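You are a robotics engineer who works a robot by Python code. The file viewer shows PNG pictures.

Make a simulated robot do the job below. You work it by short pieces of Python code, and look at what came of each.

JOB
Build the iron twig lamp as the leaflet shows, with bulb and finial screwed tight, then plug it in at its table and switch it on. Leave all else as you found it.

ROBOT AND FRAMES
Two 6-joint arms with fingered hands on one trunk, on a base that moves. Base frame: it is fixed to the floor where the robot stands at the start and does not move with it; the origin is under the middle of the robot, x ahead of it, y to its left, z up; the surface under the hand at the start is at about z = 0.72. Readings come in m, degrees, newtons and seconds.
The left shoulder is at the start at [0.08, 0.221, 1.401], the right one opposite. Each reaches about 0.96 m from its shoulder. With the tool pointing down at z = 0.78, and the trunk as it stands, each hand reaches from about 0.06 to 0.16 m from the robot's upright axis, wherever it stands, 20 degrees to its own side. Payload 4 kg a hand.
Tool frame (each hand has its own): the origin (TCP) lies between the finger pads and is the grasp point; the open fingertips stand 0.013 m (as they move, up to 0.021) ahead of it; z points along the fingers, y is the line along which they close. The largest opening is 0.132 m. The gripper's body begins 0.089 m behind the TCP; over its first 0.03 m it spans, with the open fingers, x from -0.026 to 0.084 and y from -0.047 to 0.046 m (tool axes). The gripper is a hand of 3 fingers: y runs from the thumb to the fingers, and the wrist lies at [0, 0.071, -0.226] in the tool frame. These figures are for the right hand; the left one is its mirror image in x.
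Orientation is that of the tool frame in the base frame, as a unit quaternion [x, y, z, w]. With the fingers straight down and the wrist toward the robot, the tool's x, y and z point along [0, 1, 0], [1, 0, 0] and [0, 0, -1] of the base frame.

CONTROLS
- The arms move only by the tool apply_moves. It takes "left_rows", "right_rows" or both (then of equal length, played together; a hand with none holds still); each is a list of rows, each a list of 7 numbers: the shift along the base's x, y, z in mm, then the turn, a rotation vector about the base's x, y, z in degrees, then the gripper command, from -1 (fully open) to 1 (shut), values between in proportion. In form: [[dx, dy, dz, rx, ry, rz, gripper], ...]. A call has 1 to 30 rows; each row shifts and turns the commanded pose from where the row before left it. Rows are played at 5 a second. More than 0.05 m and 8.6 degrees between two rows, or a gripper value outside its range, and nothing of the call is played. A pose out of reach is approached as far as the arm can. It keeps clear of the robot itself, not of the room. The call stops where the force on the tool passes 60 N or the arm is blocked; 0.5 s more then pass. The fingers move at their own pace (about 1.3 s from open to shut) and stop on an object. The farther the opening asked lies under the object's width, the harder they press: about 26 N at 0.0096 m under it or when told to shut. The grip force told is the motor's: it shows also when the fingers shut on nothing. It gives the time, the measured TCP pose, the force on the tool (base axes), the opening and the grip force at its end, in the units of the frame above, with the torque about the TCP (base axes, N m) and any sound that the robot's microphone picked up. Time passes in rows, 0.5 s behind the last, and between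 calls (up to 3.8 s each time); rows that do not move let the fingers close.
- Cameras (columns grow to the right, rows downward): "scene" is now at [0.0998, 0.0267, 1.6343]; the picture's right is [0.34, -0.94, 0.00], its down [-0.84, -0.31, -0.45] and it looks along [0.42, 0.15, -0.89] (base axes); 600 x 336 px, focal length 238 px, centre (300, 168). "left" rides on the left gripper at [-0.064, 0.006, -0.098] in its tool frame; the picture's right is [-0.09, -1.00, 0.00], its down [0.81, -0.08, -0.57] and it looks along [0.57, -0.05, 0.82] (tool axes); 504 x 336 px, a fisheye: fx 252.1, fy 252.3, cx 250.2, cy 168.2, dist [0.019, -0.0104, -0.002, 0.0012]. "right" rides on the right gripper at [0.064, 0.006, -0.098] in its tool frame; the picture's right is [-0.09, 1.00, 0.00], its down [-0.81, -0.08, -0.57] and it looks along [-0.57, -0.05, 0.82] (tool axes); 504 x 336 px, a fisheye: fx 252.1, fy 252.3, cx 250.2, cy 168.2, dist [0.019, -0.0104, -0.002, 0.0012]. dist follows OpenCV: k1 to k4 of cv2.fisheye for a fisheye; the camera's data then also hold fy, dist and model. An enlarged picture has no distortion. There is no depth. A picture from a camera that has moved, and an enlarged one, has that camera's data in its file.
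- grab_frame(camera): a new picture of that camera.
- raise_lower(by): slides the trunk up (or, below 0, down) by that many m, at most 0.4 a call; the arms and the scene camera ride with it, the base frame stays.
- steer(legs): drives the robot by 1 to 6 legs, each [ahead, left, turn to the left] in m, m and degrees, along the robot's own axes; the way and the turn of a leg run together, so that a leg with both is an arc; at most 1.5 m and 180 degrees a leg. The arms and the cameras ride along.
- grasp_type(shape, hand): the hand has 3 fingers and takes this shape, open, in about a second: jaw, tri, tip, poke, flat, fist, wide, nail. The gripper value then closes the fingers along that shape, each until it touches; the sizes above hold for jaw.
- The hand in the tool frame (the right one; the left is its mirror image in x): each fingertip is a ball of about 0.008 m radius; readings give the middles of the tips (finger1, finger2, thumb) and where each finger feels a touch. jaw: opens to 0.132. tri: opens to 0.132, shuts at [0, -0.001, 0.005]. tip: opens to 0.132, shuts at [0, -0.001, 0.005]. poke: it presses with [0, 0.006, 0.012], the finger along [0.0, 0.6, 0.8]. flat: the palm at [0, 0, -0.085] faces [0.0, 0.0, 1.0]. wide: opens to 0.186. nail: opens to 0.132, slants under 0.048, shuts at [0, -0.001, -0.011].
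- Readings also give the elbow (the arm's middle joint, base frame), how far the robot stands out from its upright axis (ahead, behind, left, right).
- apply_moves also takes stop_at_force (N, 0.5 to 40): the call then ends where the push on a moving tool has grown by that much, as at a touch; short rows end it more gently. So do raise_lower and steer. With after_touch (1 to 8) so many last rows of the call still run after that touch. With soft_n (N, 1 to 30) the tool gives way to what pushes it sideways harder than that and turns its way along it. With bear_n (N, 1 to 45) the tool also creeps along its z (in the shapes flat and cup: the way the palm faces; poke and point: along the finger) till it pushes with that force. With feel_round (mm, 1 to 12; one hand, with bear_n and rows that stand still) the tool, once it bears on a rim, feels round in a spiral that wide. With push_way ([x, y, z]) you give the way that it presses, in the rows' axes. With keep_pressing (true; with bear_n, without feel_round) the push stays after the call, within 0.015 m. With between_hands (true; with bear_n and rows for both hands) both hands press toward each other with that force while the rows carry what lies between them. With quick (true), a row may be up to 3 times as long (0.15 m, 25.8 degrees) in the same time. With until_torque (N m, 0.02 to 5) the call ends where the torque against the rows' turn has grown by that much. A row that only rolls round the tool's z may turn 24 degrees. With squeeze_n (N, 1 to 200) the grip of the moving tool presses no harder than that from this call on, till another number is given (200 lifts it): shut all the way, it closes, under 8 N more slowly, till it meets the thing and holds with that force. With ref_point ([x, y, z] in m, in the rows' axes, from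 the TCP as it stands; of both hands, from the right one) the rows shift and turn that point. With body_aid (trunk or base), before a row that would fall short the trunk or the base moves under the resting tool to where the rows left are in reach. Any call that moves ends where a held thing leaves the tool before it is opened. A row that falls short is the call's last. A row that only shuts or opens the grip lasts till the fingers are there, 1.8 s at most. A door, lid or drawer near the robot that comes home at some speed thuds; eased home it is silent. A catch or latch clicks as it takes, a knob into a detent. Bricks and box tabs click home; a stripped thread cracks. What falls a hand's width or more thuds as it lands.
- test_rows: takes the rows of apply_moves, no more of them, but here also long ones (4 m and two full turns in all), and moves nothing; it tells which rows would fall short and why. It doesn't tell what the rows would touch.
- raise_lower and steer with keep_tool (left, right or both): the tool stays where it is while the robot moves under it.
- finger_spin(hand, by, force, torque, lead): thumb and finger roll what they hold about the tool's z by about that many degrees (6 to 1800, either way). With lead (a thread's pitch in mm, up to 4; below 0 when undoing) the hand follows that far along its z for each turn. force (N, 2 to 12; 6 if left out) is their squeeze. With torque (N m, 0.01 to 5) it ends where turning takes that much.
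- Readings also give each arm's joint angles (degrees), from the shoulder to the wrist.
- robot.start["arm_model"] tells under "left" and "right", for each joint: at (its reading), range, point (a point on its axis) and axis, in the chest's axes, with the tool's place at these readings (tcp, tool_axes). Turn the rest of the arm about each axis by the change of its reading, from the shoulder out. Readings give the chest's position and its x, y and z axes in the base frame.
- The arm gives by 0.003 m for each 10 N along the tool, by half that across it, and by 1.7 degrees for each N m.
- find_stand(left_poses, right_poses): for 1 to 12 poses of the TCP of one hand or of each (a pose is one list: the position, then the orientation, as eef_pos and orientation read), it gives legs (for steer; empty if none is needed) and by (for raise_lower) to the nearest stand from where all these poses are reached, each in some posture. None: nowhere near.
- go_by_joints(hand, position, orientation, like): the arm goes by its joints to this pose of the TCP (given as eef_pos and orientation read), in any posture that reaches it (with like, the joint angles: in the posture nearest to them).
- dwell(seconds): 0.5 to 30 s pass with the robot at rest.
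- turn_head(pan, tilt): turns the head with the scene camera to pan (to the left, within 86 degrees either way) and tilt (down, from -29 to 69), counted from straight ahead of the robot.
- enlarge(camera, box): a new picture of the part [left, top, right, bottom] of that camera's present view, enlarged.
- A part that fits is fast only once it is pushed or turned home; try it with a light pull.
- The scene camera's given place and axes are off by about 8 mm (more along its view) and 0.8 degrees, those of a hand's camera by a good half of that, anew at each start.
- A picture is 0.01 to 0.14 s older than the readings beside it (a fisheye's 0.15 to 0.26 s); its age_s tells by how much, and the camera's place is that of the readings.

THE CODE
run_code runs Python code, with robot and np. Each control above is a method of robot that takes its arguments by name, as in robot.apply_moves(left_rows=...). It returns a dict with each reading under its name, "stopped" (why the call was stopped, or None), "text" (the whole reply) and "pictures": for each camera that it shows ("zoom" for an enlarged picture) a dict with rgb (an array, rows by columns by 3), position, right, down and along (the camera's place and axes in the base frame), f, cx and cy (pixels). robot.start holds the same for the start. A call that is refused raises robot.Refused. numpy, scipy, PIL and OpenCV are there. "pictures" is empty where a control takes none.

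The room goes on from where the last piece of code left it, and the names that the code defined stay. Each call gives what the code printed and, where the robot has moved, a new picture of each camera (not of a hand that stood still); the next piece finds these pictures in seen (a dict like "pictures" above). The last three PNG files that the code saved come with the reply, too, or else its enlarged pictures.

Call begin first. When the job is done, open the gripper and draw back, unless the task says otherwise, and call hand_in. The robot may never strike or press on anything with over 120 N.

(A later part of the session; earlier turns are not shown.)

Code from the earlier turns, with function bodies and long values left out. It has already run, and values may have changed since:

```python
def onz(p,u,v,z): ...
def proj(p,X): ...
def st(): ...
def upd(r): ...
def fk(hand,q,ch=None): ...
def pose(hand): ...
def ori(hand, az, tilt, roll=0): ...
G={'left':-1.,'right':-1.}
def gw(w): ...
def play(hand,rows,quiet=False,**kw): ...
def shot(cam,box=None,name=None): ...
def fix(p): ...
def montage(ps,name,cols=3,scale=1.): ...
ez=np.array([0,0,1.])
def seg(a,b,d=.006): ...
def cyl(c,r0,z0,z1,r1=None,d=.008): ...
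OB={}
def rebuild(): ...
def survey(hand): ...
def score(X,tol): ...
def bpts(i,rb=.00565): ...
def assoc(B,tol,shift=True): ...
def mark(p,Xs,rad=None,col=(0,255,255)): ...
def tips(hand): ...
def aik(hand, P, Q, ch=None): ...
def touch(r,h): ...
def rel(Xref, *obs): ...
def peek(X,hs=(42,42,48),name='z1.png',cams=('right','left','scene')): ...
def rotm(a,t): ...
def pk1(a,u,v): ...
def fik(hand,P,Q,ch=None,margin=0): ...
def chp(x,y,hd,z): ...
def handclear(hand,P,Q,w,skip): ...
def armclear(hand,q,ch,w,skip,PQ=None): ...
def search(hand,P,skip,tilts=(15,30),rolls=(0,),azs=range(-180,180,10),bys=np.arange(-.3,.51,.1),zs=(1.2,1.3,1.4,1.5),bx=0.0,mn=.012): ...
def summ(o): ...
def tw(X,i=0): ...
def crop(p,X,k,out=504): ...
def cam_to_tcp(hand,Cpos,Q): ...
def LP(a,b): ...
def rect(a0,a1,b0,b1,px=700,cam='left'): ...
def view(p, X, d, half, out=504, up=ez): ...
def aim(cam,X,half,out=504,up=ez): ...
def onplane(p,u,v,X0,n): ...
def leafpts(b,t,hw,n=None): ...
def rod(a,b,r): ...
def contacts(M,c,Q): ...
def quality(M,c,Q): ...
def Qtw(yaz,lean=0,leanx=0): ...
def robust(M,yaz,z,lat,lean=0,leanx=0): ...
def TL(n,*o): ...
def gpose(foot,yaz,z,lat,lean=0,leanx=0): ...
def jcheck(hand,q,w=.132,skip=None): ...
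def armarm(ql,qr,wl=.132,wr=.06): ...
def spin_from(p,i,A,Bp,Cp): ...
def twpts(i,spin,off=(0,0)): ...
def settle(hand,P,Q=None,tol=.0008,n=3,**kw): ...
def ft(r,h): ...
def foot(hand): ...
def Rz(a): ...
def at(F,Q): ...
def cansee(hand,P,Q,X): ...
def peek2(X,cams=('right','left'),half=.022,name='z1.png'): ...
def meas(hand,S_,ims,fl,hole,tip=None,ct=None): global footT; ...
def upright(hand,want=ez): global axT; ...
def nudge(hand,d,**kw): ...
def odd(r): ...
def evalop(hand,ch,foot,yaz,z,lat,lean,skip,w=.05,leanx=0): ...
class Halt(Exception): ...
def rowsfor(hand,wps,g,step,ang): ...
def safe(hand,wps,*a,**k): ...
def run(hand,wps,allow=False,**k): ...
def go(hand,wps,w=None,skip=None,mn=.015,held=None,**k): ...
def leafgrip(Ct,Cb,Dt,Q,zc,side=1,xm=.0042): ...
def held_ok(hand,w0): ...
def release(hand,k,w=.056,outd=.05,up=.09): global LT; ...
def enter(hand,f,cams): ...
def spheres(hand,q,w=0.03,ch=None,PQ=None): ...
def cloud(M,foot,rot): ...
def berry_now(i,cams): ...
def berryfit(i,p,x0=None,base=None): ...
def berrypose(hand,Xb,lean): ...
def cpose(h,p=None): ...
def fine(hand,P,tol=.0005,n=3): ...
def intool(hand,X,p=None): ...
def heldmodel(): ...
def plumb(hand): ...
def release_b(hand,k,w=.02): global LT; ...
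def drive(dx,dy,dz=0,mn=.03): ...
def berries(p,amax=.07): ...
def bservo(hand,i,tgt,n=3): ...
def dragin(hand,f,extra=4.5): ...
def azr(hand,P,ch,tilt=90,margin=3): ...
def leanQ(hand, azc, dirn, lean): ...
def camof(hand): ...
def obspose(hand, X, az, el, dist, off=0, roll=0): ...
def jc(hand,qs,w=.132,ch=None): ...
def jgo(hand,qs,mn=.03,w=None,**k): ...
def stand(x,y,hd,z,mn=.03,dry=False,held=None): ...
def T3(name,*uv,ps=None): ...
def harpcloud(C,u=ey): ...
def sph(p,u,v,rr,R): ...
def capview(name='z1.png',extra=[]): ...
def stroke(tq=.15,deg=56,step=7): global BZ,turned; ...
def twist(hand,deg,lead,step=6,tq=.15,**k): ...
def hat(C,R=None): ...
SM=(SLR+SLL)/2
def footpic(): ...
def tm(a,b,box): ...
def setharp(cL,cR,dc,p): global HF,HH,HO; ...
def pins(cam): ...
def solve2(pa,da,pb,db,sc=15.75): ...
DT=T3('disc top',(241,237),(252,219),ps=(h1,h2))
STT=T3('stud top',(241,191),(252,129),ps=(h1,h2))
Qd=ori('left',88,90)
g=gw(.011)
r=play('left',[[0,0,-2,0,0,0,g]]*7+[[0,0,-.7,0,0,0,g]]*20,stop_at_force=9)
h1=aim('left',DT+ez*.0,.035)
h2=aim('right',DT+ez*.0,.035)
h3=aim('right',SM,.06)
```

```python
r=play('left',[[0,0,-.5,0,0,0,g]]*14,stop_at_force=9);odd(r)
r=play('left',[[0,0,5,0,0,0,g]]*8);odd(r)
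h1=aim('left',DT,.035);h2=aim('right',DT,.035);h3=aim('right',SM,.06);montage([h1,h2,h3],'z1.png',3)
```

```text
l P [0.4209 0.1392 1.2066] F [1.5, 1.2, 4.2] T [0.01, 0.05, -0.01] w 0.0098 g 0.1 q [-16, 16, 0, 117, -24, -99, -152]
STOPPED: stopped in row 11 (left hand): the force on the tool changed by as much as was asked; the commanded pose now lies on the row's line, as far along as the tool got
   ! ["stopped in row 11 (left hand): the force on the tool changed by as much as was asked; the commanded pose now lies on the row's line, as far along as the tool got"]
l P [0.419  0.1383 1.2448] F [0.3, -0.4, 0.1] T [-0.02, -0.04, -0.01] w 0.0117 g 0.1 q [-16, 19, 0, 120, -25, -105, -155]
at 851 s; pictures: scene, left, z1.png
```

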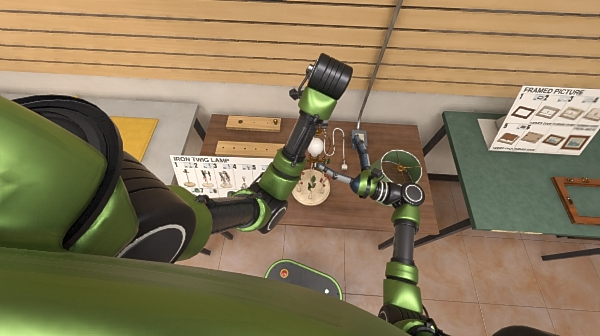

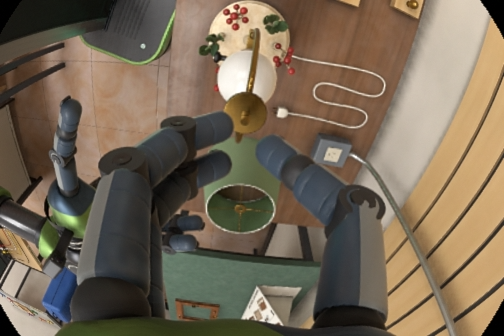

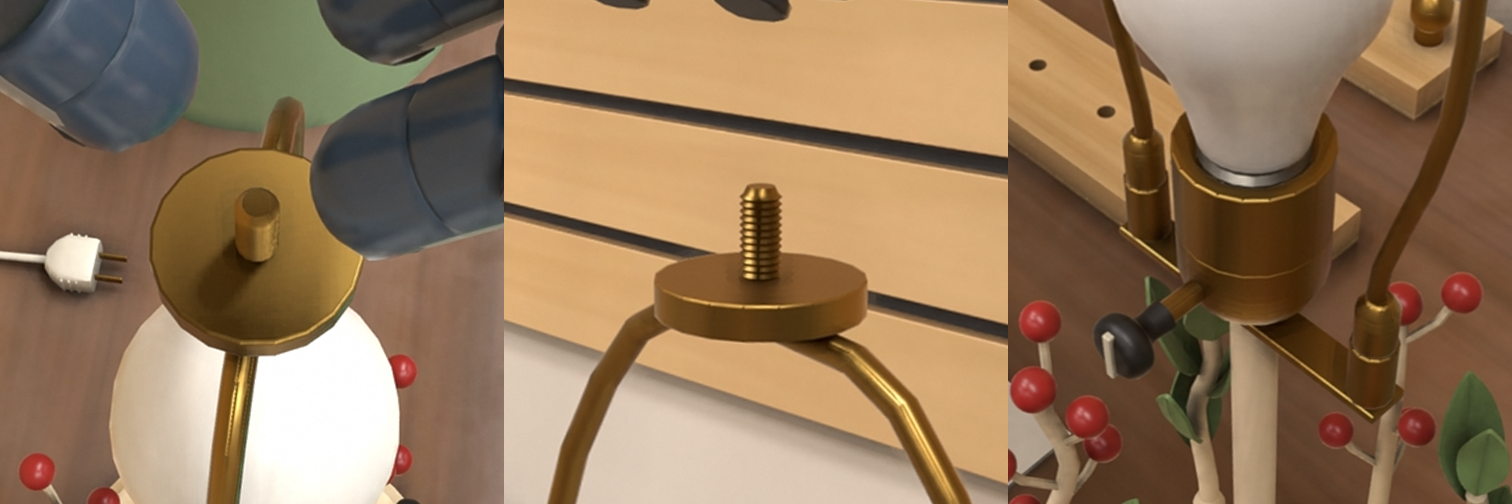

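```python
DT=np.array([.4190,.1385,1.191]);STT=DT+ez*.013;OB['harp']=harpcloud(DT-ez*.167);rebuild()
SHC=np.array([.412,-.257,.88])
for z in (1.29,1.33,1.37):
  for (bx,by,hd) in ((-.1,.25,0),(-.2,.3,0),(-.3,.35,0),(-.35,.35,0)):
    ch=chp(bx,by,hd,1.585);print(z,bx,by,azr('right',[.419,.138,z],ch),azr('right',[.419,.138,z],ch,margin=0))
s1=aim('left',SHC-ez*.04,.16,750);s2=aim('scene',SHC-ez*.04,.16,750);montage([s1,s2],'z1.png',2)
```

```text
1.29 -0.1 0.25 .......22....11..................... ......2222..1111....................
1.29 -0.2 0.3 ....22222...1111.................... ...222222..111111...................
1.29 -0.3 0.35 .2222222...1111111.................. 222222222.111111111.................
1.29 -0.35 0.35 22222222...111111111...............2 222222222.1111111111...............2
1.33 -0.1 0.25 .................................... .........2..1.......................
1.33 -0.2 0.3 .....2222...111..................... ....22222..11111....................
1.33 -0.3 0.35 ..222222...111111................... .22222222..1111111..................
1.33 -0.35 0.35 22222222...111111111...............2 222222222.1111111111...............2
1.37 -0.1 0.25 .................................... ....................................
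1.37 -0.2 0.3 .......2....1....................... .....2222..1111.....................
1.37 -0.3 0.35 ..222222...111111................... ..2222222..1111111..................
1.37 -0.35 0.35 22222222...11111111................. 222222222..111111111...............2
at 851 s; pictures: z1.png
```

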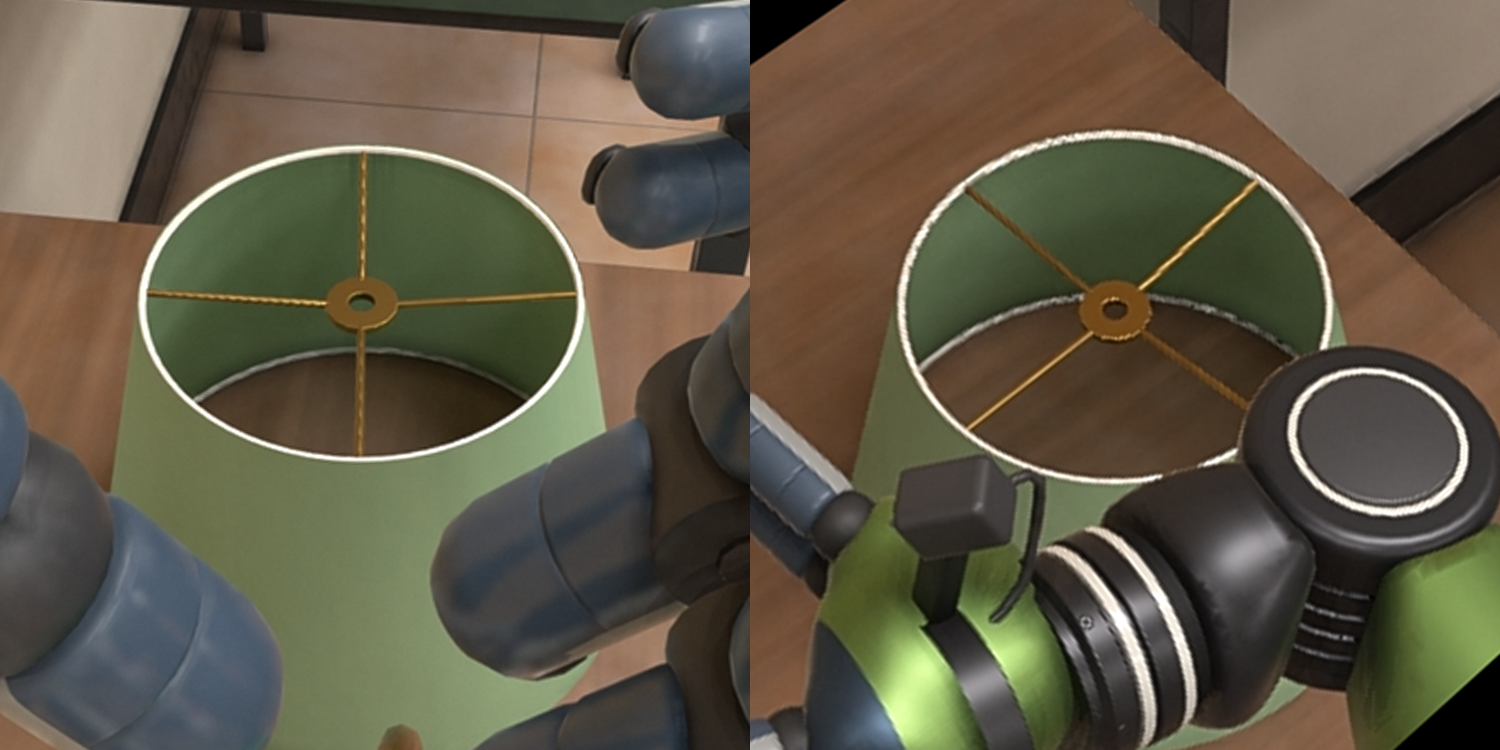

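```python
HUB=T3('hub',(362,302),(365,309),ps=(s1,s2))
for n,a,b in (('-y',(363,152),(507,182)),('+x',(147,294),(218,188))):
    X=T3(n,a,b,ps=(s1,s2));print((X-HUB).round(4),np.degrees(np.arctan2(*(X-HUB)[1::-1])))
for uv in ((363,147),(140,300),(584,300),(360,459)): print((onz(s1,*uv,HUB[2]+.003)-HUB).round(4))
ql=[-35,-12,0,120,-75,-70,17]
P,Q,_=fk('left',np.array(ql,float));print(P,Q[:,2],Q[:,0]);print(st()['left_joint angles'],st()['right_joint angles'])
jc('left',[[-30,19,0,122,-25,-105,-155],ql],.02)
```

```text
hub [ 0.4172 -0.2565  0.8847] [0.2 0.2]
-y [ 0.4159 -0.344   0.8893] [0.7 0.7]
[-0.0013 -0.0875  0.0046] -90.84904515413288
+x [ 0.5041 -0.2585  0.8883] [0.2 0.2]
[ 0.087  -0.002   0.0036] -1.3363856966345833
[-0.0009 -0.0936  0.003 ]
[0.0898 0.0005 0.003 ]
[-0.0895  0.0026  0.003 ]
[0.0014 0.084  0.003 ]
[0.4141 0.1125 1.3055] [ 0.8599 -0.407   0.3082] [0.0259 0.6377 0.7699]
[-16.5, 19.4, 0.0, 119.8, -25.1, -104.7, -154.6] [-5.5, -4.0, 0.0, 93.6, 97.6, -94.9, -6.0]
min (0.038, 'harp', 'tip') 0 47 aa -0.011 end (0.054, 'harp', 'fing')
at 851 s; pictures: none, as the robot has not moved
```

```python
SHT=np.array([.417,-.2565,.892]);OB['shade']=np.vstack([cyl(SHT,.12,.72,.892,.0895,.006)]+[seg(SHT-ez*.005,SHT-ez*.005+np.array([np.cos(a),np.sin(a),0])*.088,.004) for a in np.radians([-1,89,179,269])]);rebuild()
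go('right',[(pose('right')[0]+np.array([-.04,-.06,0]),pose('right')[1]),(np.array([.27,-.22,1.19]),ori('right',5,5))],w=.132,mn=.03)
P_,Q_=pose('left');go('left',[(P_+np.array([.02,.12,.01]),Q_)],w=.02,mn=.02)
ql=[35,-12,0,120,-75,-70,17];P,Q,_=fk('left',np.array(ql,float));print(P)
jgo('left',[[10,10,0,125,-25,-100,-150],ql],w=.02)
```

```text
clear (0.091, 'harp', 'tip', 0, 1, 6) arm-arm 0.09 end q [33, 0, 0, 97, 88, -103, 10] held 
r P [ 0.2714 -0.2195  1.1913] F [0.3, 0.8, 0.1] T [-0.01, 0.0, 0.01] w 0.1316 g 0.0 q [33, 0, 0, 98, 88, -104, 10]
  err mm [1.4 0.5 1.3] deg [ 0.05 -0.05 -0.13]
clear (0.031, 'harp', 'tip', 0, 1, 10) arm-arm 0.291 end q [0, 15, 0, 128, -15, -105, -166] held 
l P [0.44   0.26   1.2563] F [0.5, 0.1, 1.2] T [0.05, 0.0, -0.02] w 0.0117 g 0.0 q [0, 15, 0, 130, -15, -106, -166]
  err mm [1.3 2.1 1.4] deg [-0.08  0.08  0.  ]
[0.447  0.6654 1.3046]
min (0.109, 'harp', 'tip') 0 47 aa 0.293 end (0.231, 'leaflet', 'cam')
l P [0.4456 0.664  1.3022] F [0.2, -0.3, 0.0] T [-0.02, 0.02, 0.01] w 0.0117 g 0.1 q [35, -13, 0, 121, -75, -71, 17]
  err mm [-1.4 -1.4 -2.4] deg [-0.2   0.46  0.13]
at 865 s; pictures: scene, right, left
```

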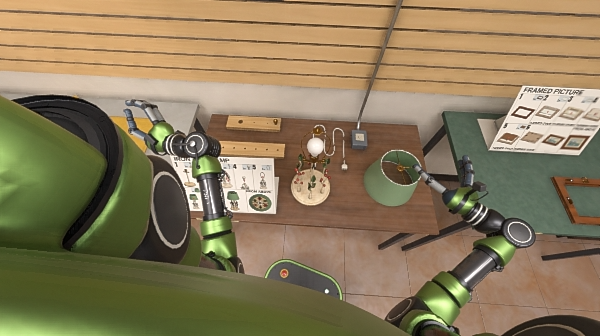

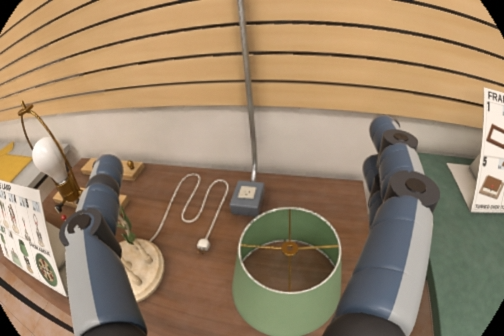

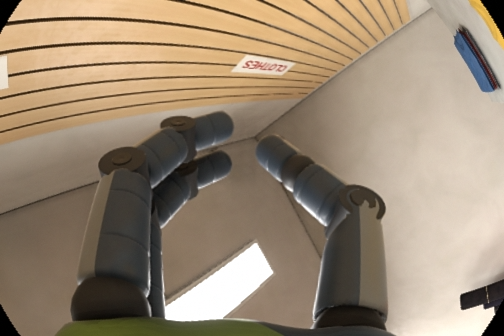

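```python
stand(-.03,.10,-25,1.58)
Qs=ori('right',-46,90)
print(pose('right')[0],[np.round(q) for q in fik('right',SHT-ez*.03,Qs,None,3)])
for az,t in ((0,0),(-20,0),(-30,10),(-30,25)): print(az,t,[np.round(q) for q in fik('left',pose('left')[0]-ez*.05,ori('left',az,t),None,3)])
wps=[(np.array([.42,-.30,1.10]),ori('right',-15,45)),(SHT+ez*.10,Qs)]
safe('right',wps,.132)
```

```text
stand clear (0.124, 'harp', 'wrist', 'left', 22)
[-0.0304, 0.0971, -24.9] [-0.0288, 0.0941, 1.5783]
l P [0.5445 0.5115 1.3035] F [0.0, -0.8, 0.0] T [-0.02, 0.0, 0.0] w 0.0117 g 0.0 q [35, -13, 0, 121, -75, -70, 17]
r P [ 0.3702 -0.3724  1.1909] F [1.0, -1.0, -0.9] T [-0.02, 0.0, 0.0] w 0.1316 g 0.0 q [33, 0, 0, 98, 88, -104, 10]
[ 0.3702 -0.3724  1.1909] [array([  -3.,   16.,    0.,   57., -138.,   61.,  -83.]), array([ -3.,  16.,   0.,  57.,  42., -61.,  97.])]
0 0 [array([  85.,   -1.,    0.,  106.,  -88.,  100., -165.]), array([  85.,   -1.,    0.,  106.,   92., -100.,   15.])]
-20 0 []
-30 10 []
-30 25 []
clear (0.088, 'shade', 'tip', 1, 15, 15) arm-arm 0.268 end q [-3, 11, 0, 85, 36, -80, 113] held
at 867 s; pictures: scene, right, left
```

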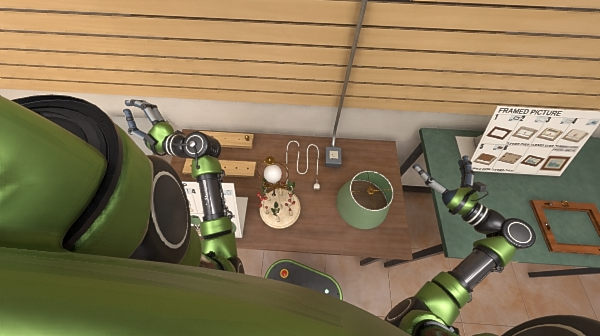

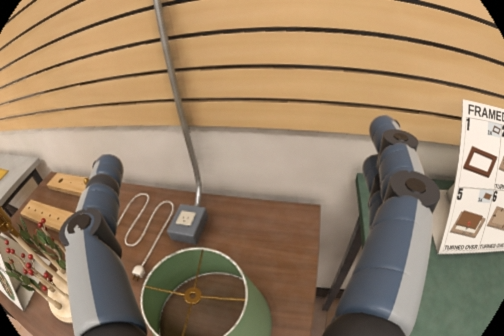

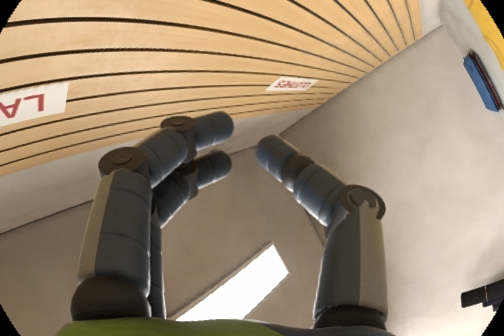

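```python
go('right',wps,w=.132,mn=.03)
r=upd(robot.grasp_type(shape='wide',hand='right'));odd(r);G['right']=-1
for g in (-1,-.8,-.6,-.4):
    r=play('right',[[0,0,0,0,0,0,g]]*4,quiet=True);print(g,r['right_width'],r['right_fingertips'])
s3=aim('right',HUB,.12,750);s4=aim('scene',HUB+ez*.05,.16,750);montage([s3,s4],'z1.png',2)
```

```text
clear (0.088, 'shade', 'tip', 1, 15, 15) arm-arm 0.268 end q [-3, 11, 0, 85, 36, -80, 113] held 
r P [ 0.4173 -0.2575  0.9908] F [-0.3, 0.1, 0.0] T [0.0, 0.0, -0.02] w 0.1316 g 0.0 q [-3, 10, 0, 87, 37, -80, 113]
  err mm [ 0.3 -1.  -1.2] deg [ 0.11 -0.04 -0.16]
-1 0.1848 [[0.0116, 0.1021, -0.0121], [-0.0114, 0.1017, -0.0133], [0.0002, -0.1011, -0.0134]]
-0.8 0.1678 [[0.012, 0.0916, -0.0074], [-0.0123, 0.0921, -0.0069], [0.0002, -0.0931, -0.0077]]
-0.6 0.1493 [[0.0116, 0.0814, 0.0009], [-0.012, 0.0823, 0.0014], [-0.0006, -0.083, -0.0003]]
-0.4 0.1309 [[0.0123, 0.0732, 0.005], [-0.012, 0.0733, 0.0055], [-0.0005, -0.0743, 0.0042]]
Traceback (most recent call last):
  File "code51", line 12, in aim
    return view(look(cam,X,h),X,None,half,out,up)
                ~~~~^^^^^^^^^
  File "code13", line 21, in look
    return shot(cam,[u-half,v-hv,u+half,v+hv],name)
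  File "code13", line 6, in shot
    full=dict(grab(cam));p=full if box is None else dict(zoom(cam,[int(round(b)) for b in box]))
                                                         ~~~~^^^^^^^^^^^^^^^^^^^^^^^^^^^^^^^^^^
  File "code1", line 9, in zoom
    r=robot.enlarge(camera=cam,box=box)
Refused: -12 is not a number from 0 to 336
at 879 s; pictures: scene, right
```

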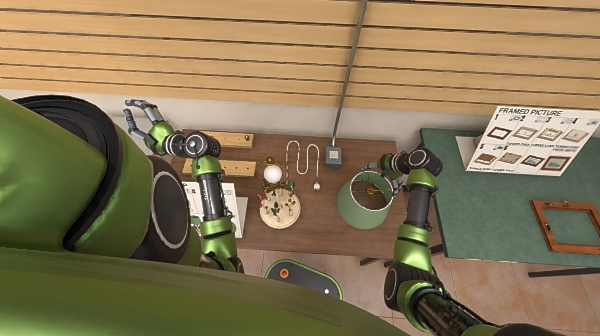

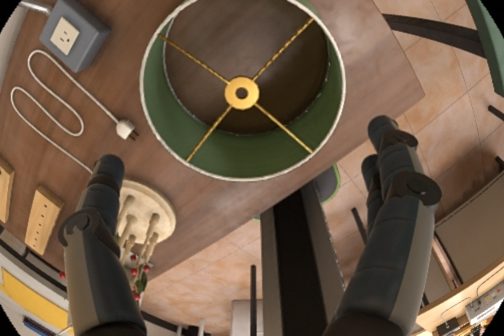

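```python
s3=aim('right',HUB,.06,600)
r=play('right',[[0,0,0,0,0,0,-.3]]*3,quiet=True)
r=go('right',[(SHT+ez*.03,Qs)],w=.122,mn=.005,step=.015)
s4=aim('right',HUB,.06,600);montage([s3,s4],'z1.png',2)
```

```text
clear (0.023, 'shade', 'tip', 0, 5, 5) arm-arm 0.284 end q [-3, 12, 0, 72, 38, -70, 105] held 
r P [ 0.4168 -0.2582  0.923 ] F [-0.4, 0.5, 0.6] T [0.02, 0.02, 0.04] w 0.1204 g 0.1 q [-3, 11, 0, 74, 39, -71, 105]
  err mm [-0.2 -1.7  1. ] deg [ 0.04  0.11 -0.16]
at 881 s; pictures: scene, right, z1.png
```

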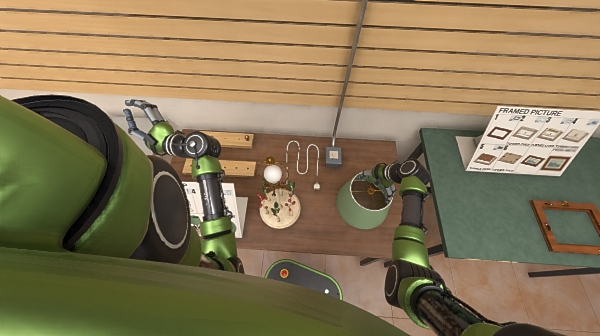

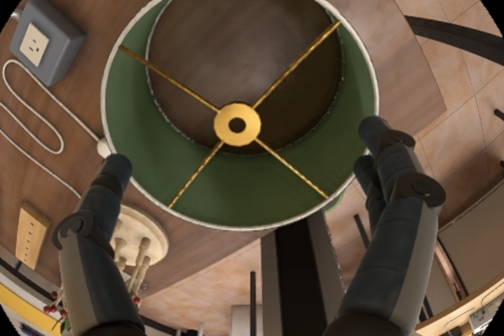

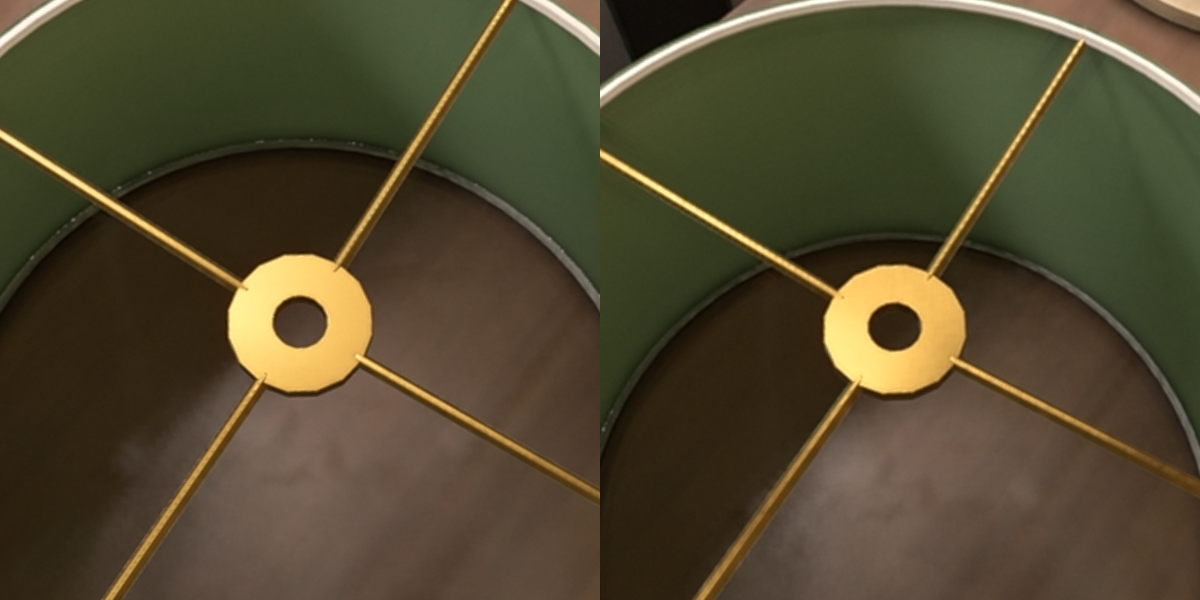

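```python
X=T3('hub',(300,323),(295,328),ps=(s3,s4));X=T3('hub',(300,323),(295,328),(362,302),(365,309),ps=(s3,s4,s1,s2))
for z in (.885,.88,.875): print(z,onz(s4,295,328,z),onz(s3,300,323,z),np.linalg.norm(onz(s4,224,328,z)-onz(s4,366,328,z))/2,np.linalg.norm(onz(s3,228,323,z)-onz(s3,372,323,z))/2)
p=shot('right')
# fit the top rim's circle from the full picture
uv=[(102,100),(106,145),(135,190),(165,213),(200,226),(240,230),(285,222),(325,202),(378,110),(373,65),(353,25),(128,22),(110,55)]
for z in (.892,.886,.88):
    C=np.array([onz(p,*a,z) for a in uv])[:,:2];M=np.c_[2*C,np.ones(len(C))];s=np.linalg.lstsq(M,(C**2).sum(1),rcond=None)[0];R=np.sqrt(s[2]+s[0]**2+s[1]**2);print(z,s[:2],R,(np.linalg.norm(C-s[:2],axis=1)-R).std())
```

```text
hub [ 0.4177 -0.2585  0.8758] [0.5 0.5]
hub [ 0.4184 -0.2597  0.8805] [0.6 0.9 1.4 1.3]
0.885 [ 0.4195 -0.2624  0.885 ] [ 0.4197 -0.2607  0.885 ] 0.013906319950862445 0.014274206165963813
0.88 [ 0.4183 -0.2604  0.88  ] [ 0.4189 -0.2593  0.88  ] 0.014416827312736252 0.01462202860738388
0.875 [ 0.4171 -0.2584  0.875 ] [ 0.4181 -0.258   0.875 ] 0.01492733467461007 0.014969851048803993
0.892 [ 0.4203 -0.2617] 0.08502312966993518 0.001501196226027984
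0.886 [ 0.4188 -0.2591] 0.08897154246836989 0.0015709106956648942
0.88 [ 0.4173 -0.2565] 0.09291995526680338 0.0016406251653018214
at 881 s; pictures: none, as the robot has not moved
```

```python
SHT=np.array([.4186,-.2592,.885]);OB['shade']=np.vstack([cyl(SHT,.12,.72,.885,.0895,.006)]+[seg(SHT-ez*.005,SHT-ez*.005+np.array([np.cos(a),np.sin(a),0])*.088,.004) for a in np.radians([-1,89,179,269])]);rebuild()
r=go('right',[(SHT+ez*.02,Qs),(SHT-ez*.028,Qs)],w=.122,mn=.005,step=.008,stop_at_force=2)
for g in (-.5,-.58,-.62,-.66,-.70):
    r=play('right',[[0,0,0,0,0,0,g]]*3,quiet=True);odd(r);print(g,r['right_width'],r['right_grasp_force'],r['right_contact_force'],r['right_fingertips'],r.get('right_touch'))
    if r.get('right_touch') and all(t is not None for t in r['right_touch']): break
```

```text
clear (0.011, 'shade', 'tip', 1, 1, 4) arm-arm 0.289 end q [-3, 16, 0, 55, 42, -60, 96] held 
r P [ 0.4178 -0.259   0.8574] F [0.3, 0.1, -1.1] T [-0.02, 0.01, 0.02] w 0.1204 g 0.0 q [-3, 15, 0, 56, 42, -61, 96]
  err mm [-0.8  0.2  0.4] deg [0.09 0.21 0.35]
-0.5 0.1394 0.0 [0.2, -0.6, -0.6] [[0.012, 0.0767, 0.0028], [-0.012, 0.0777, 0.0029], [0.0004, -0.0786, 0.0023]] None
-0.58 0.144 0.1 [0.6, -0.1, -0.2] [[0.0125, 0.0802, 0.0011], [-0.0117, 0.081, 0.0011], [-0.0002, -0.0813, -0.0004]] None
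-0.62 0.1513 0.0 [0.3, 0.5, 0.4] [[0.0118, 0.0834, 0.0006], [-0.0122, 0.0828, -0.0002], [0.0001, -0.0841, -0.003]] None
-0.66 0.1542 0.2 [-0.1, 0.9, -0.3] [[0.0122, 0.0859, -0.001], [-0.0117, 0.0838, -0.0005], [-0.0002, -0.0863, -0.002]] [None, [-0.0135, 0.0872, -0.025], [-0.0031, -0.0932, -0.0064]]
-0.7 0.1567 0.1 [0.7, -0.7, -0.6] [[0.0123, 0.0847, -0.0017], [-0.0119, 0.085, -0.001], [0.0005, -0.0854, -0.0021]] [[0.0157, 0.0927, -0.0054], [-0.0161, 0.0932, -0.005], [-0.0006, -0.093, -0.0053]]
at 890 s; pictures: scene, right
```

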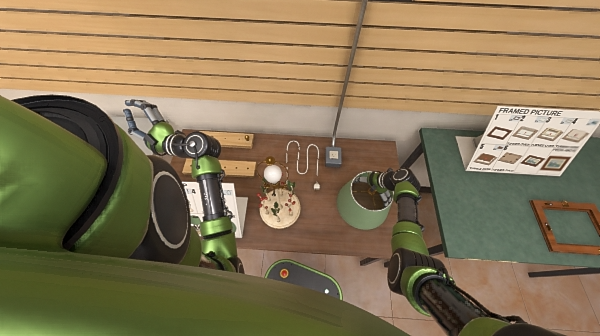

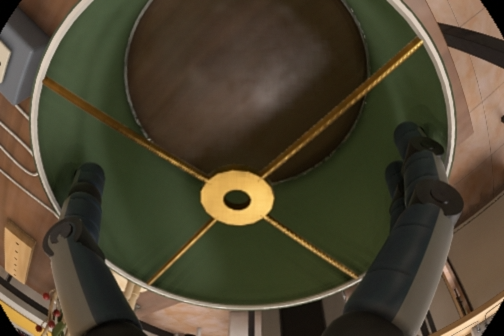

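```python
GS=-.74
r=play('right',[[0,0,0,0,0,0,GS]]*3,quiet=True);odd(r);print(r['right_width'],r['right_fingertips'],r.get('right_touch'))
def hubpic(): return shot('right',[196,156,280,240])
u0=hubpic();F0=upd(robot.dwell(seconds=1))['right_contact_force']
r=play('right',[[0,0,1.5,0,0,0,GS]]*10);odd(r)
u1=hubpic();r=upd(robot.dwell(seconds=3));print(F0,r['right_contact_force'],r['right_width'],r['right_fingertips'],r.get('right_touch'));u2=hubpic()
montage([u0,u1,u2],'z1.png',3)
```

```text
0.1562 [[0.0121, 0.0857, -0.0016], [-0.0117, 0.0867, -0.0025], [0.0005, -0.0854, -0.0021]] [[0.0155, 0.0931, -0.005], [-0.0164, 0.093, -0.0053], [-0.0019, -0.093, -0.0036]]
r P [ 0.4181 -0.2583  0.8716] F [0.0, 0.3, -2.1] T [0.01, 0.0, -0.02] w 0.1402 g 0.1 q [-3, 14, 0, 60, 41, -63, 98]
[-0.4, 0.7, -0.6] [0.4, -0.7, 0.1] 0.1614 [[0.0125, 0.0845, -0.0016], [-0.0121, 0.0855, -0.0019], [0.0005, -0.0835, -0.0031]] [[0.0169, 0.0924, -0.0052], [-0.0162, 0.0922, -0.0045], [0.001, -0.0912, -0.0061]]
at 899 s; pictures: scene, right, z1.png
```

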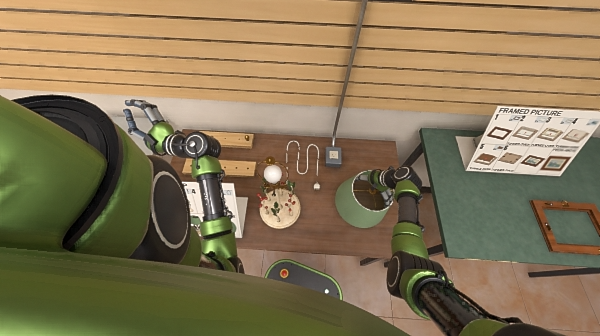

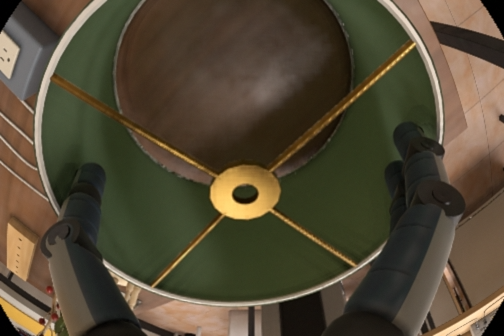

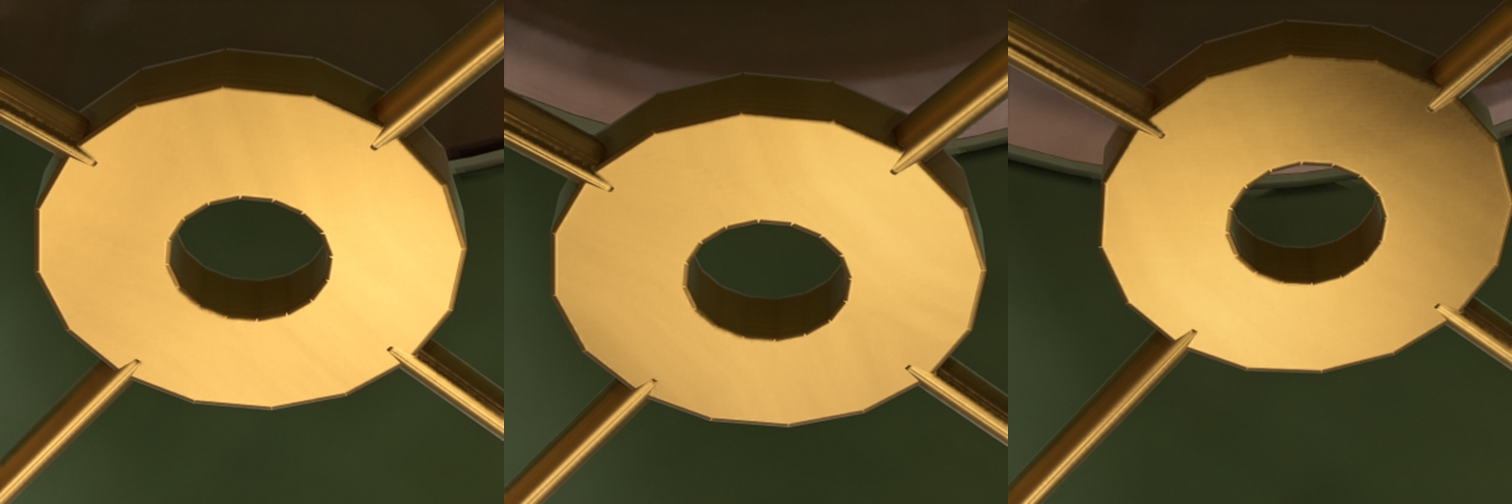

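```python
us=[]
for i in range(3):
    r=upd(robot.dwell(seconds=2));print(r['right_contact_force'],r['right_width'],r['right_grasp_force'],r['right_fingertips'],r.get('right_touch'));us.append(hubpic())
s4=aim('scene',SHT-ez*.08,.17,504);montage(us+[s4],'z1.png',2)
```

```text
[-0.2, -0.8, 0.7] 0.1614 0.9 [[0.0125, 0.0845, -0.0016], [-0.0121, 0.0855, -0.0019], [0.0005, -0.0835, -0.0031]] [[0.0168, 0.0914, -0.0052], [-0.0164, 0.0921, -0.0049], [0.0006, -0.0923, -0.0068]]
[-0.2, -0.4, 0.6] 0.1614 0.4 [[0.0125, 0.0845, -0.0016], [-0.0121, 0.0855, -0.0019], [0.0005, -0.0835, -0.0031]] [[0.0158, 0.0924, -0.0058], [-0.0159, 0.0912, -0.0043], [0.0014, -0.092, -0.006]]
[-1.0, 0.1, -0.4] 0.1614 0.4 [[0.0125, 0.0845, -0.0016], [-0.0121, 0.0855, -0.0019], [0.0005, -0.0835, -0.0031]] [[0.0157, 0.0919, -0.005], [-0.0158, 0.0922, -0.0048], [0.0014, -0.0917, -0.006]]
at 905 s; pictures: scene, z1.png
```

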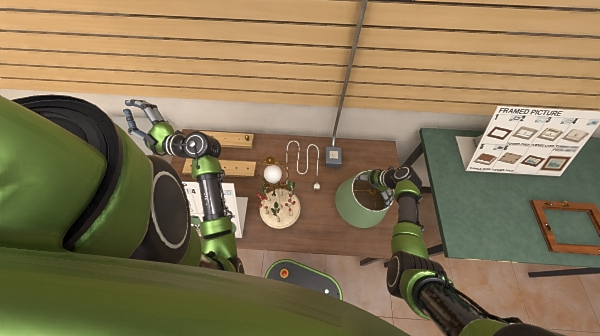

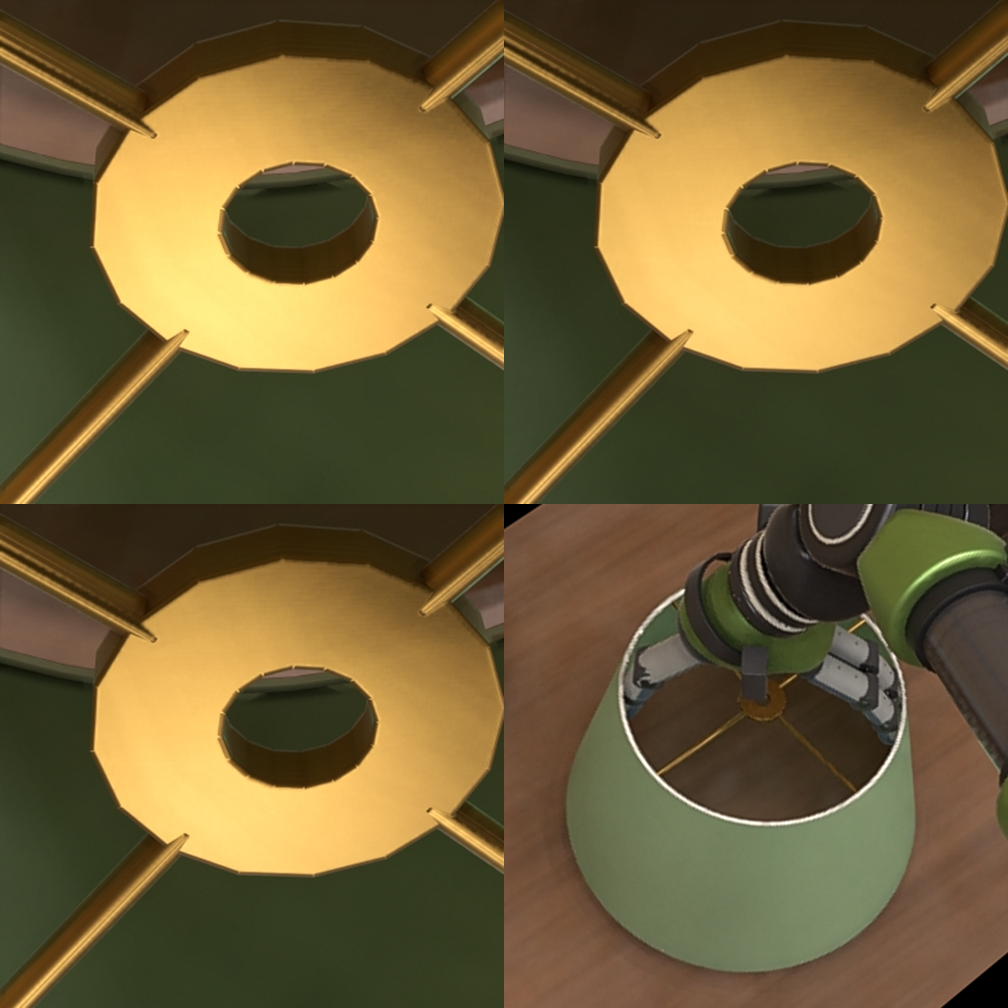

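```python
r=play('right',[[0,0,-1.4,0,0,0,GS]]*10,stop_at_force=4);odd(r)
r=play('right',[[0,0,0,0,0,0,-.55]]*5,quiet=True);odd(r);print(r['right_width'],r.get('right_touch'));u0=hubpic()
GS=-.82
r=play('right',[[0,0,0,0,0,0,-.65],[0,0,0,0,0,0,-.72]]+[[0,0,0,0,0,0,GS]]*3,quiet=True);odd(r)
def lg(r): print(r['clock'],r['right_eef_pos'][2],r['right_contact_force'],r['right_width'],r['right_grasp_force'],[t[1:] for t in r['right_fingertips']],[t and t[1:] for t in (r.get('right_touch') or [])])
lg(r);us=[u0,hubpic()]
for i in range(4):
    r=play('right',[[0,0,0,0,0,0,GS]]*2,quiet=True);lg(r)
for i in range(6):
    r=play('right',[[0,0,1.5,0,0,0,GS]]*2,quiet=True);odd(r);lg(r)
us.append(hubpic())
for i in range(6):
    r=play('right',[[0,0,0,0,0,0,GS]]*3,quiet=True);lg(r)
us.append(hubpic());montage(us,'z1.png',2)
```

```text
r P [ 0.4186 -0.2577  0.858 ] F [2.0, 0.4, -0.1] T [-0.06, 0.04, 0.01] w 0.1619 g 1.1 q [-3, 15, 0, 56, 42, -61, 96]
r P [ 0.4185 -0.2579  0.8581] F [0.4, -1.1, 0.2] T [0.0, 0.02, -0.03] w 0.1423 g 0.1 q [-3, 15, 0, 56, 42, -61, 96]
STOPPED: stopped in row 2 (right hand): the held thing left the tool; the commanded pose is now the measured one
   ! ['stopped in row 2 (right hand): the held thing left the tool; the commanded pose is now the measured one']
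0.1423 None
912.8 0.8577 [-0.1, -0.6, -1.3] 0.1486 0.1 [[0.091, -0.0031], [0.0924, -0.0046], [-0.0822, -0.0043]] [[0.1, -0.0012], [0.0991, -0.0019], [-0.0859, -0.0271]]
914.1 0.8577 [0.5, -0.9, -1.2] 0.1433 0.0 [[0.0896, -0.0021], [0.0898, -0.0017], [-0.0848, -0.0017]] [[0.098, 0.0013], [0.0981, 0.0012], [-0.0933, -0.0047]]
915.1 0.8577 [0.6, 0.1, -1.0] 0.1323 0.0 [[0.0879, 0.0], [0.0885, -0.0008], [-0.0887, -0.002]] [[0.0964, 0.0018], [0.0968, 0.0032], [-0.0977, 0.0012]]
916.2 0.8577 [-0.6, 0.1, -0.4] 0.1569 6.4 [[0.089, -0.0018], [0.0901, -0.0023], [-0.0857, -0.0029]] [[0.0978, -0.0027], [0.0977, -0.0019], [-0.095, -0.0053]]
917.2 0.8577 [0.6, 1.2, -0.6] 0.1641 0.4 [[0.0869, -0.0046], [0.0872, -0.0037], [-0.0874, -0.0035]] [[0.0949, -0.0059], [0.0956, -0.0069], [-0.0957, -0.0062]]
918.1 0.8606 [0.0, -0.3, -1.2] 0.1651 0.1 [[0.0869, -0.0046], [0.0872, -0.0037], [-0.0874, -0.0035]] [[0.0942, -0.0067], [0.0948, -0.0069], [-0.0956, -0.0068]]
919.1 0.8647 [-0.1, 1.5, -1.2] 0.1651 0.0 [[0.0869, -0.0046], [0.0872, -0.0037], [-0.0874, -0.0035]] [[0.0935, -0.0073], [0.095, -0.0067], [-0.0952, -0.008]]
919.8 0.8673 [0.3, -0.6, -1.0] 0.1651 0.0 [[0.0869, -0.0046], [0.0872, -0.0037], [-0.0874, -0.0035]] [[0.0937, -0.0076], [0.0954, -0.0069], [-0.0951, -0.0072]]
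920.5 0.8701 [0.6, 0.0, -0.8] 0.1651 0.5 [[0.0869, -0.0046], [0.0872, -0.0037], [-0.0874, -0.0035]] [[0.0943, -0.0069], [0.0955, -0.0074], [-0.0948, -0.0073]]
921.1 0.8717 [-0.6, 0.0, -1.2] 0.1651 0.6 [[0.0869, -0.0046], [0.0872, -0.0037], [-0.0874, -0.0035]] [[0.094, -0.006], [0.0952, -0.007], [-0.0953, -0.0066]]
921.9 0.8761 [0.6, -1.1, -1.9] 0.1651 0.3 [[0.0869, -0.0046], [0.0872, -0.0037], [-0.0874, -0.0035]] [[0.0942, -0.0068], [0.0952, -0.0069], [-0.095, -0.0079]]
922.6 0.8762 [0.2, -0.3, -1.0] 0.1651 1.1 [[0.0869, -0.0046], [0.0872, -0.0037], [-0.0874, -0.0035]] [[0.0942, -0.0066], [0.0951, -0.0069], [-0.0946, -0.0077]]
923.3 0.8762 [0.5, -0.5, -2.0] 0.1651 0.7 [[0.0869, -0.0046], [0.0872, -0.0037], [-0.0874, -0.0035]] [[0.0941, -0.007], [0.095, -0.0068], [-0.0953, -0.0065]]
924.0 0.8762 [0.4, 0.6, -1.9] 0.1651 0.7 [[0.0869, -0.0046], [0.0872, -0.0037], [-0.0874, -0.0035]] [[0.0946, -0.0069], [0.0948, -0.0072], [-0.0952, -0.007]]
924.7 0.8762 [0.1, 0.0, -1.1] 0.1651 1.0 [[0.0869, -0.0046], [0.0872, -0.0037], [-0.0874, -0.0035]] [[0.0939, -0.0068], [0.0955, -0.0075], [-0.0951, -0.0074]]
925.4 0.8762 [0.1, 0.1, -1.8] 0.1651 0.3 [[0.0869, -0.0046], [0.0872, -0.0037], [-0.0874, -0.0035]] [[0.094, -0.0071], [0.0954, -0.0075], [-0.0952, -0.0071]]
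926.1 0.8762 [0.5, -0.1, -1.7] 0.1651 1.2 [[0.0869, -0.0046], [0.0872, -0.0037], [-0.0874, -0.0035]] [[0.0944, -0.0071], [0.0945, -0.0075], [-0.0948, -0.0071]]
at 926 s; pictures: scene, right, z1.png
```

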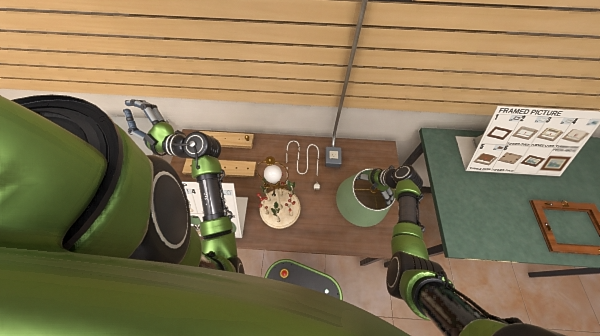

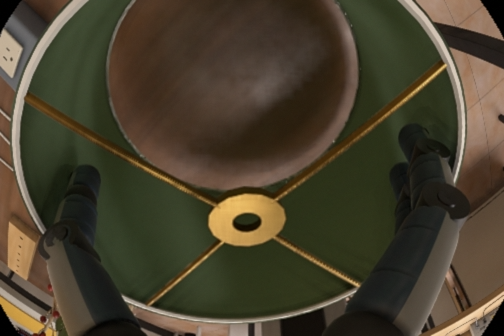

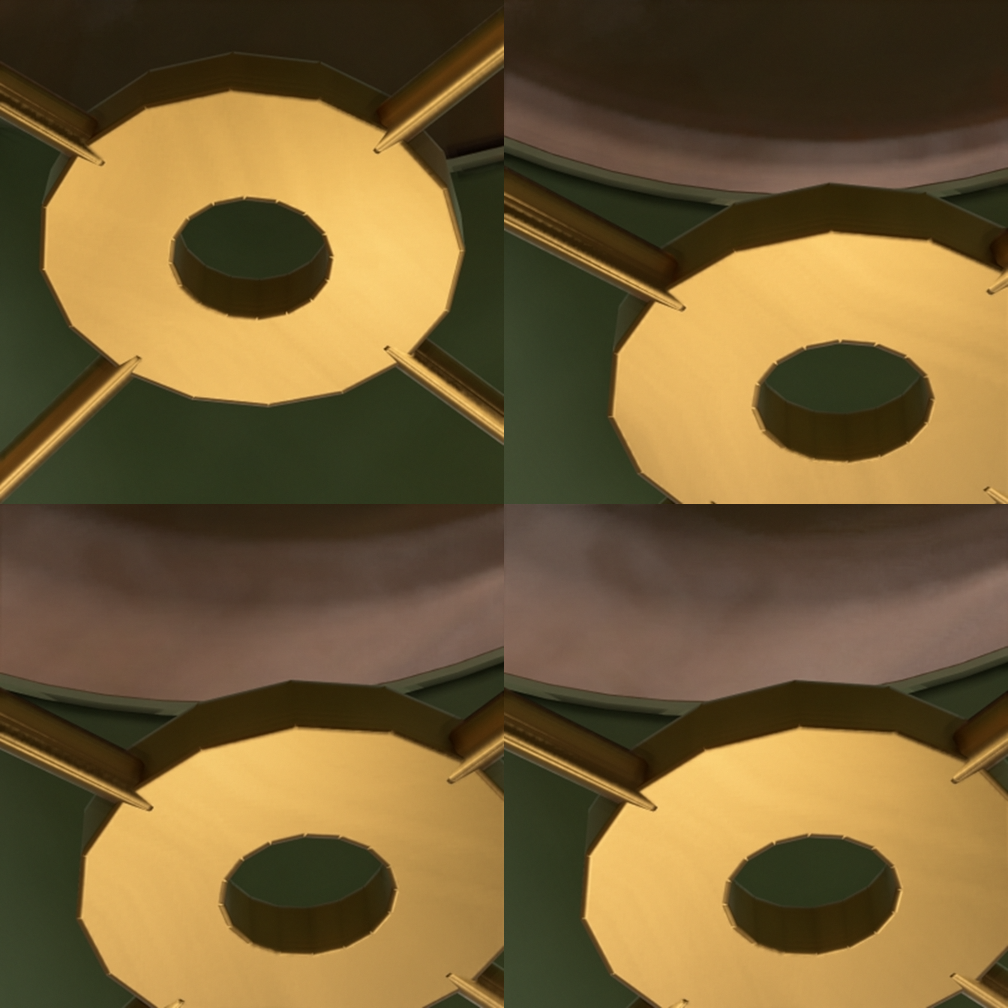

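```python
def hubpic(): return shot('right',[204,178,288,262])
us=[hubpic()]
for d in ([3,0,0],[-3,0,0],[0,3,0],[0,-3,0]):
    r=play('right',[[*d,0,0,0,GS]]*4,quiet=True);odd(r);lg(r)
us.append(hubpic())
for i in range(3):
    r=upd(robot.dwell(seconds=8));lg(r)
us.append(hubpic())
odd(upd(robot.raise_lower(by=.005)));lg(st());us.append(hubpic())
montage(us,'z1.png',2)
```

```text
927.3 0.8758 [-0.2, 0.2, -1.4] 0.1651 0.7 [[0.0869, -0.0046], [0.0872, -0.0037], [-0.0874, -0.0035]] [[0.0946, -0.007], [0.0947, -0.0072], [-0.094, -0.0074]]
928.6 0.8758 [-0.5, 0.2, -1.2] 0.1651 0.1 [[0.0869, -0.0046], [0.0872, -0.0037], [-0.0874, -0.0035]] [[0.0943, -0.0067], [0.0955, -0.0067], [-0.0948, -0.0075]]
929.7 0.8772 [0.0, 0.2, -1.2] 0.1651 0.6 [[0.0869, -0.0046], [0.0872, -0.0037], [-0.0874, -0.0035]] [[0.0943, -0.0072], [0.0945, -0.007], [-0.0948, -0.0076]]
930.8 0.8765 [-0.2, 0.5, -1.4] 0.1651 0.7 [[0.0869, -0.0046], [0.0872, -0.0037], [-0.0874, -0.0035]] [[0.0942, -0.0067], [0.095, -0.0068], [-0.0951, -0.0076]]
938.8 0.8764 [0.5, -0.3, -1.4] 0.1651 0.3 [[0.0869, -0.0046], [0.0872, -0.0037], [-0.0874, -0.0035]] [[0.0946, -0.0075], [0.0949, -0.0074], [-0.0949, -0.0066]]
946.8 0.8764 [0.1, 0.2, -1.7] 0.1651 0.1 [[0.0869, -0.0046], [0.0872, -0.0037], [-0.0874, -0.0035]] [[0.0938, -0.0075], [0.0954, -0.0064], [-0.095, -0.0065]]
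954.8 0.8764 [-0.1, 0.3, -1.6] 0.1651 0.4 [[0.0869, -0.0046], [0.0872, -0.0037], [-0.0874, -0.0035]] [[0.0941, -0.0071], [0.0947, -0.0068], [-0.0956, -0.007]]
955.5 0.8811 [0.8, -0.3, -1.8] 0.1651 0.5 [[0.0869, -0.0046], [0.0872, -0.0037], [-0.0874, -0.0035]] [[0.0943, -0.0065], [0.095, -0.0068], [-0.0946, -0.0075]]
at 956 s; pictures: scene, right, left, z1.png
```

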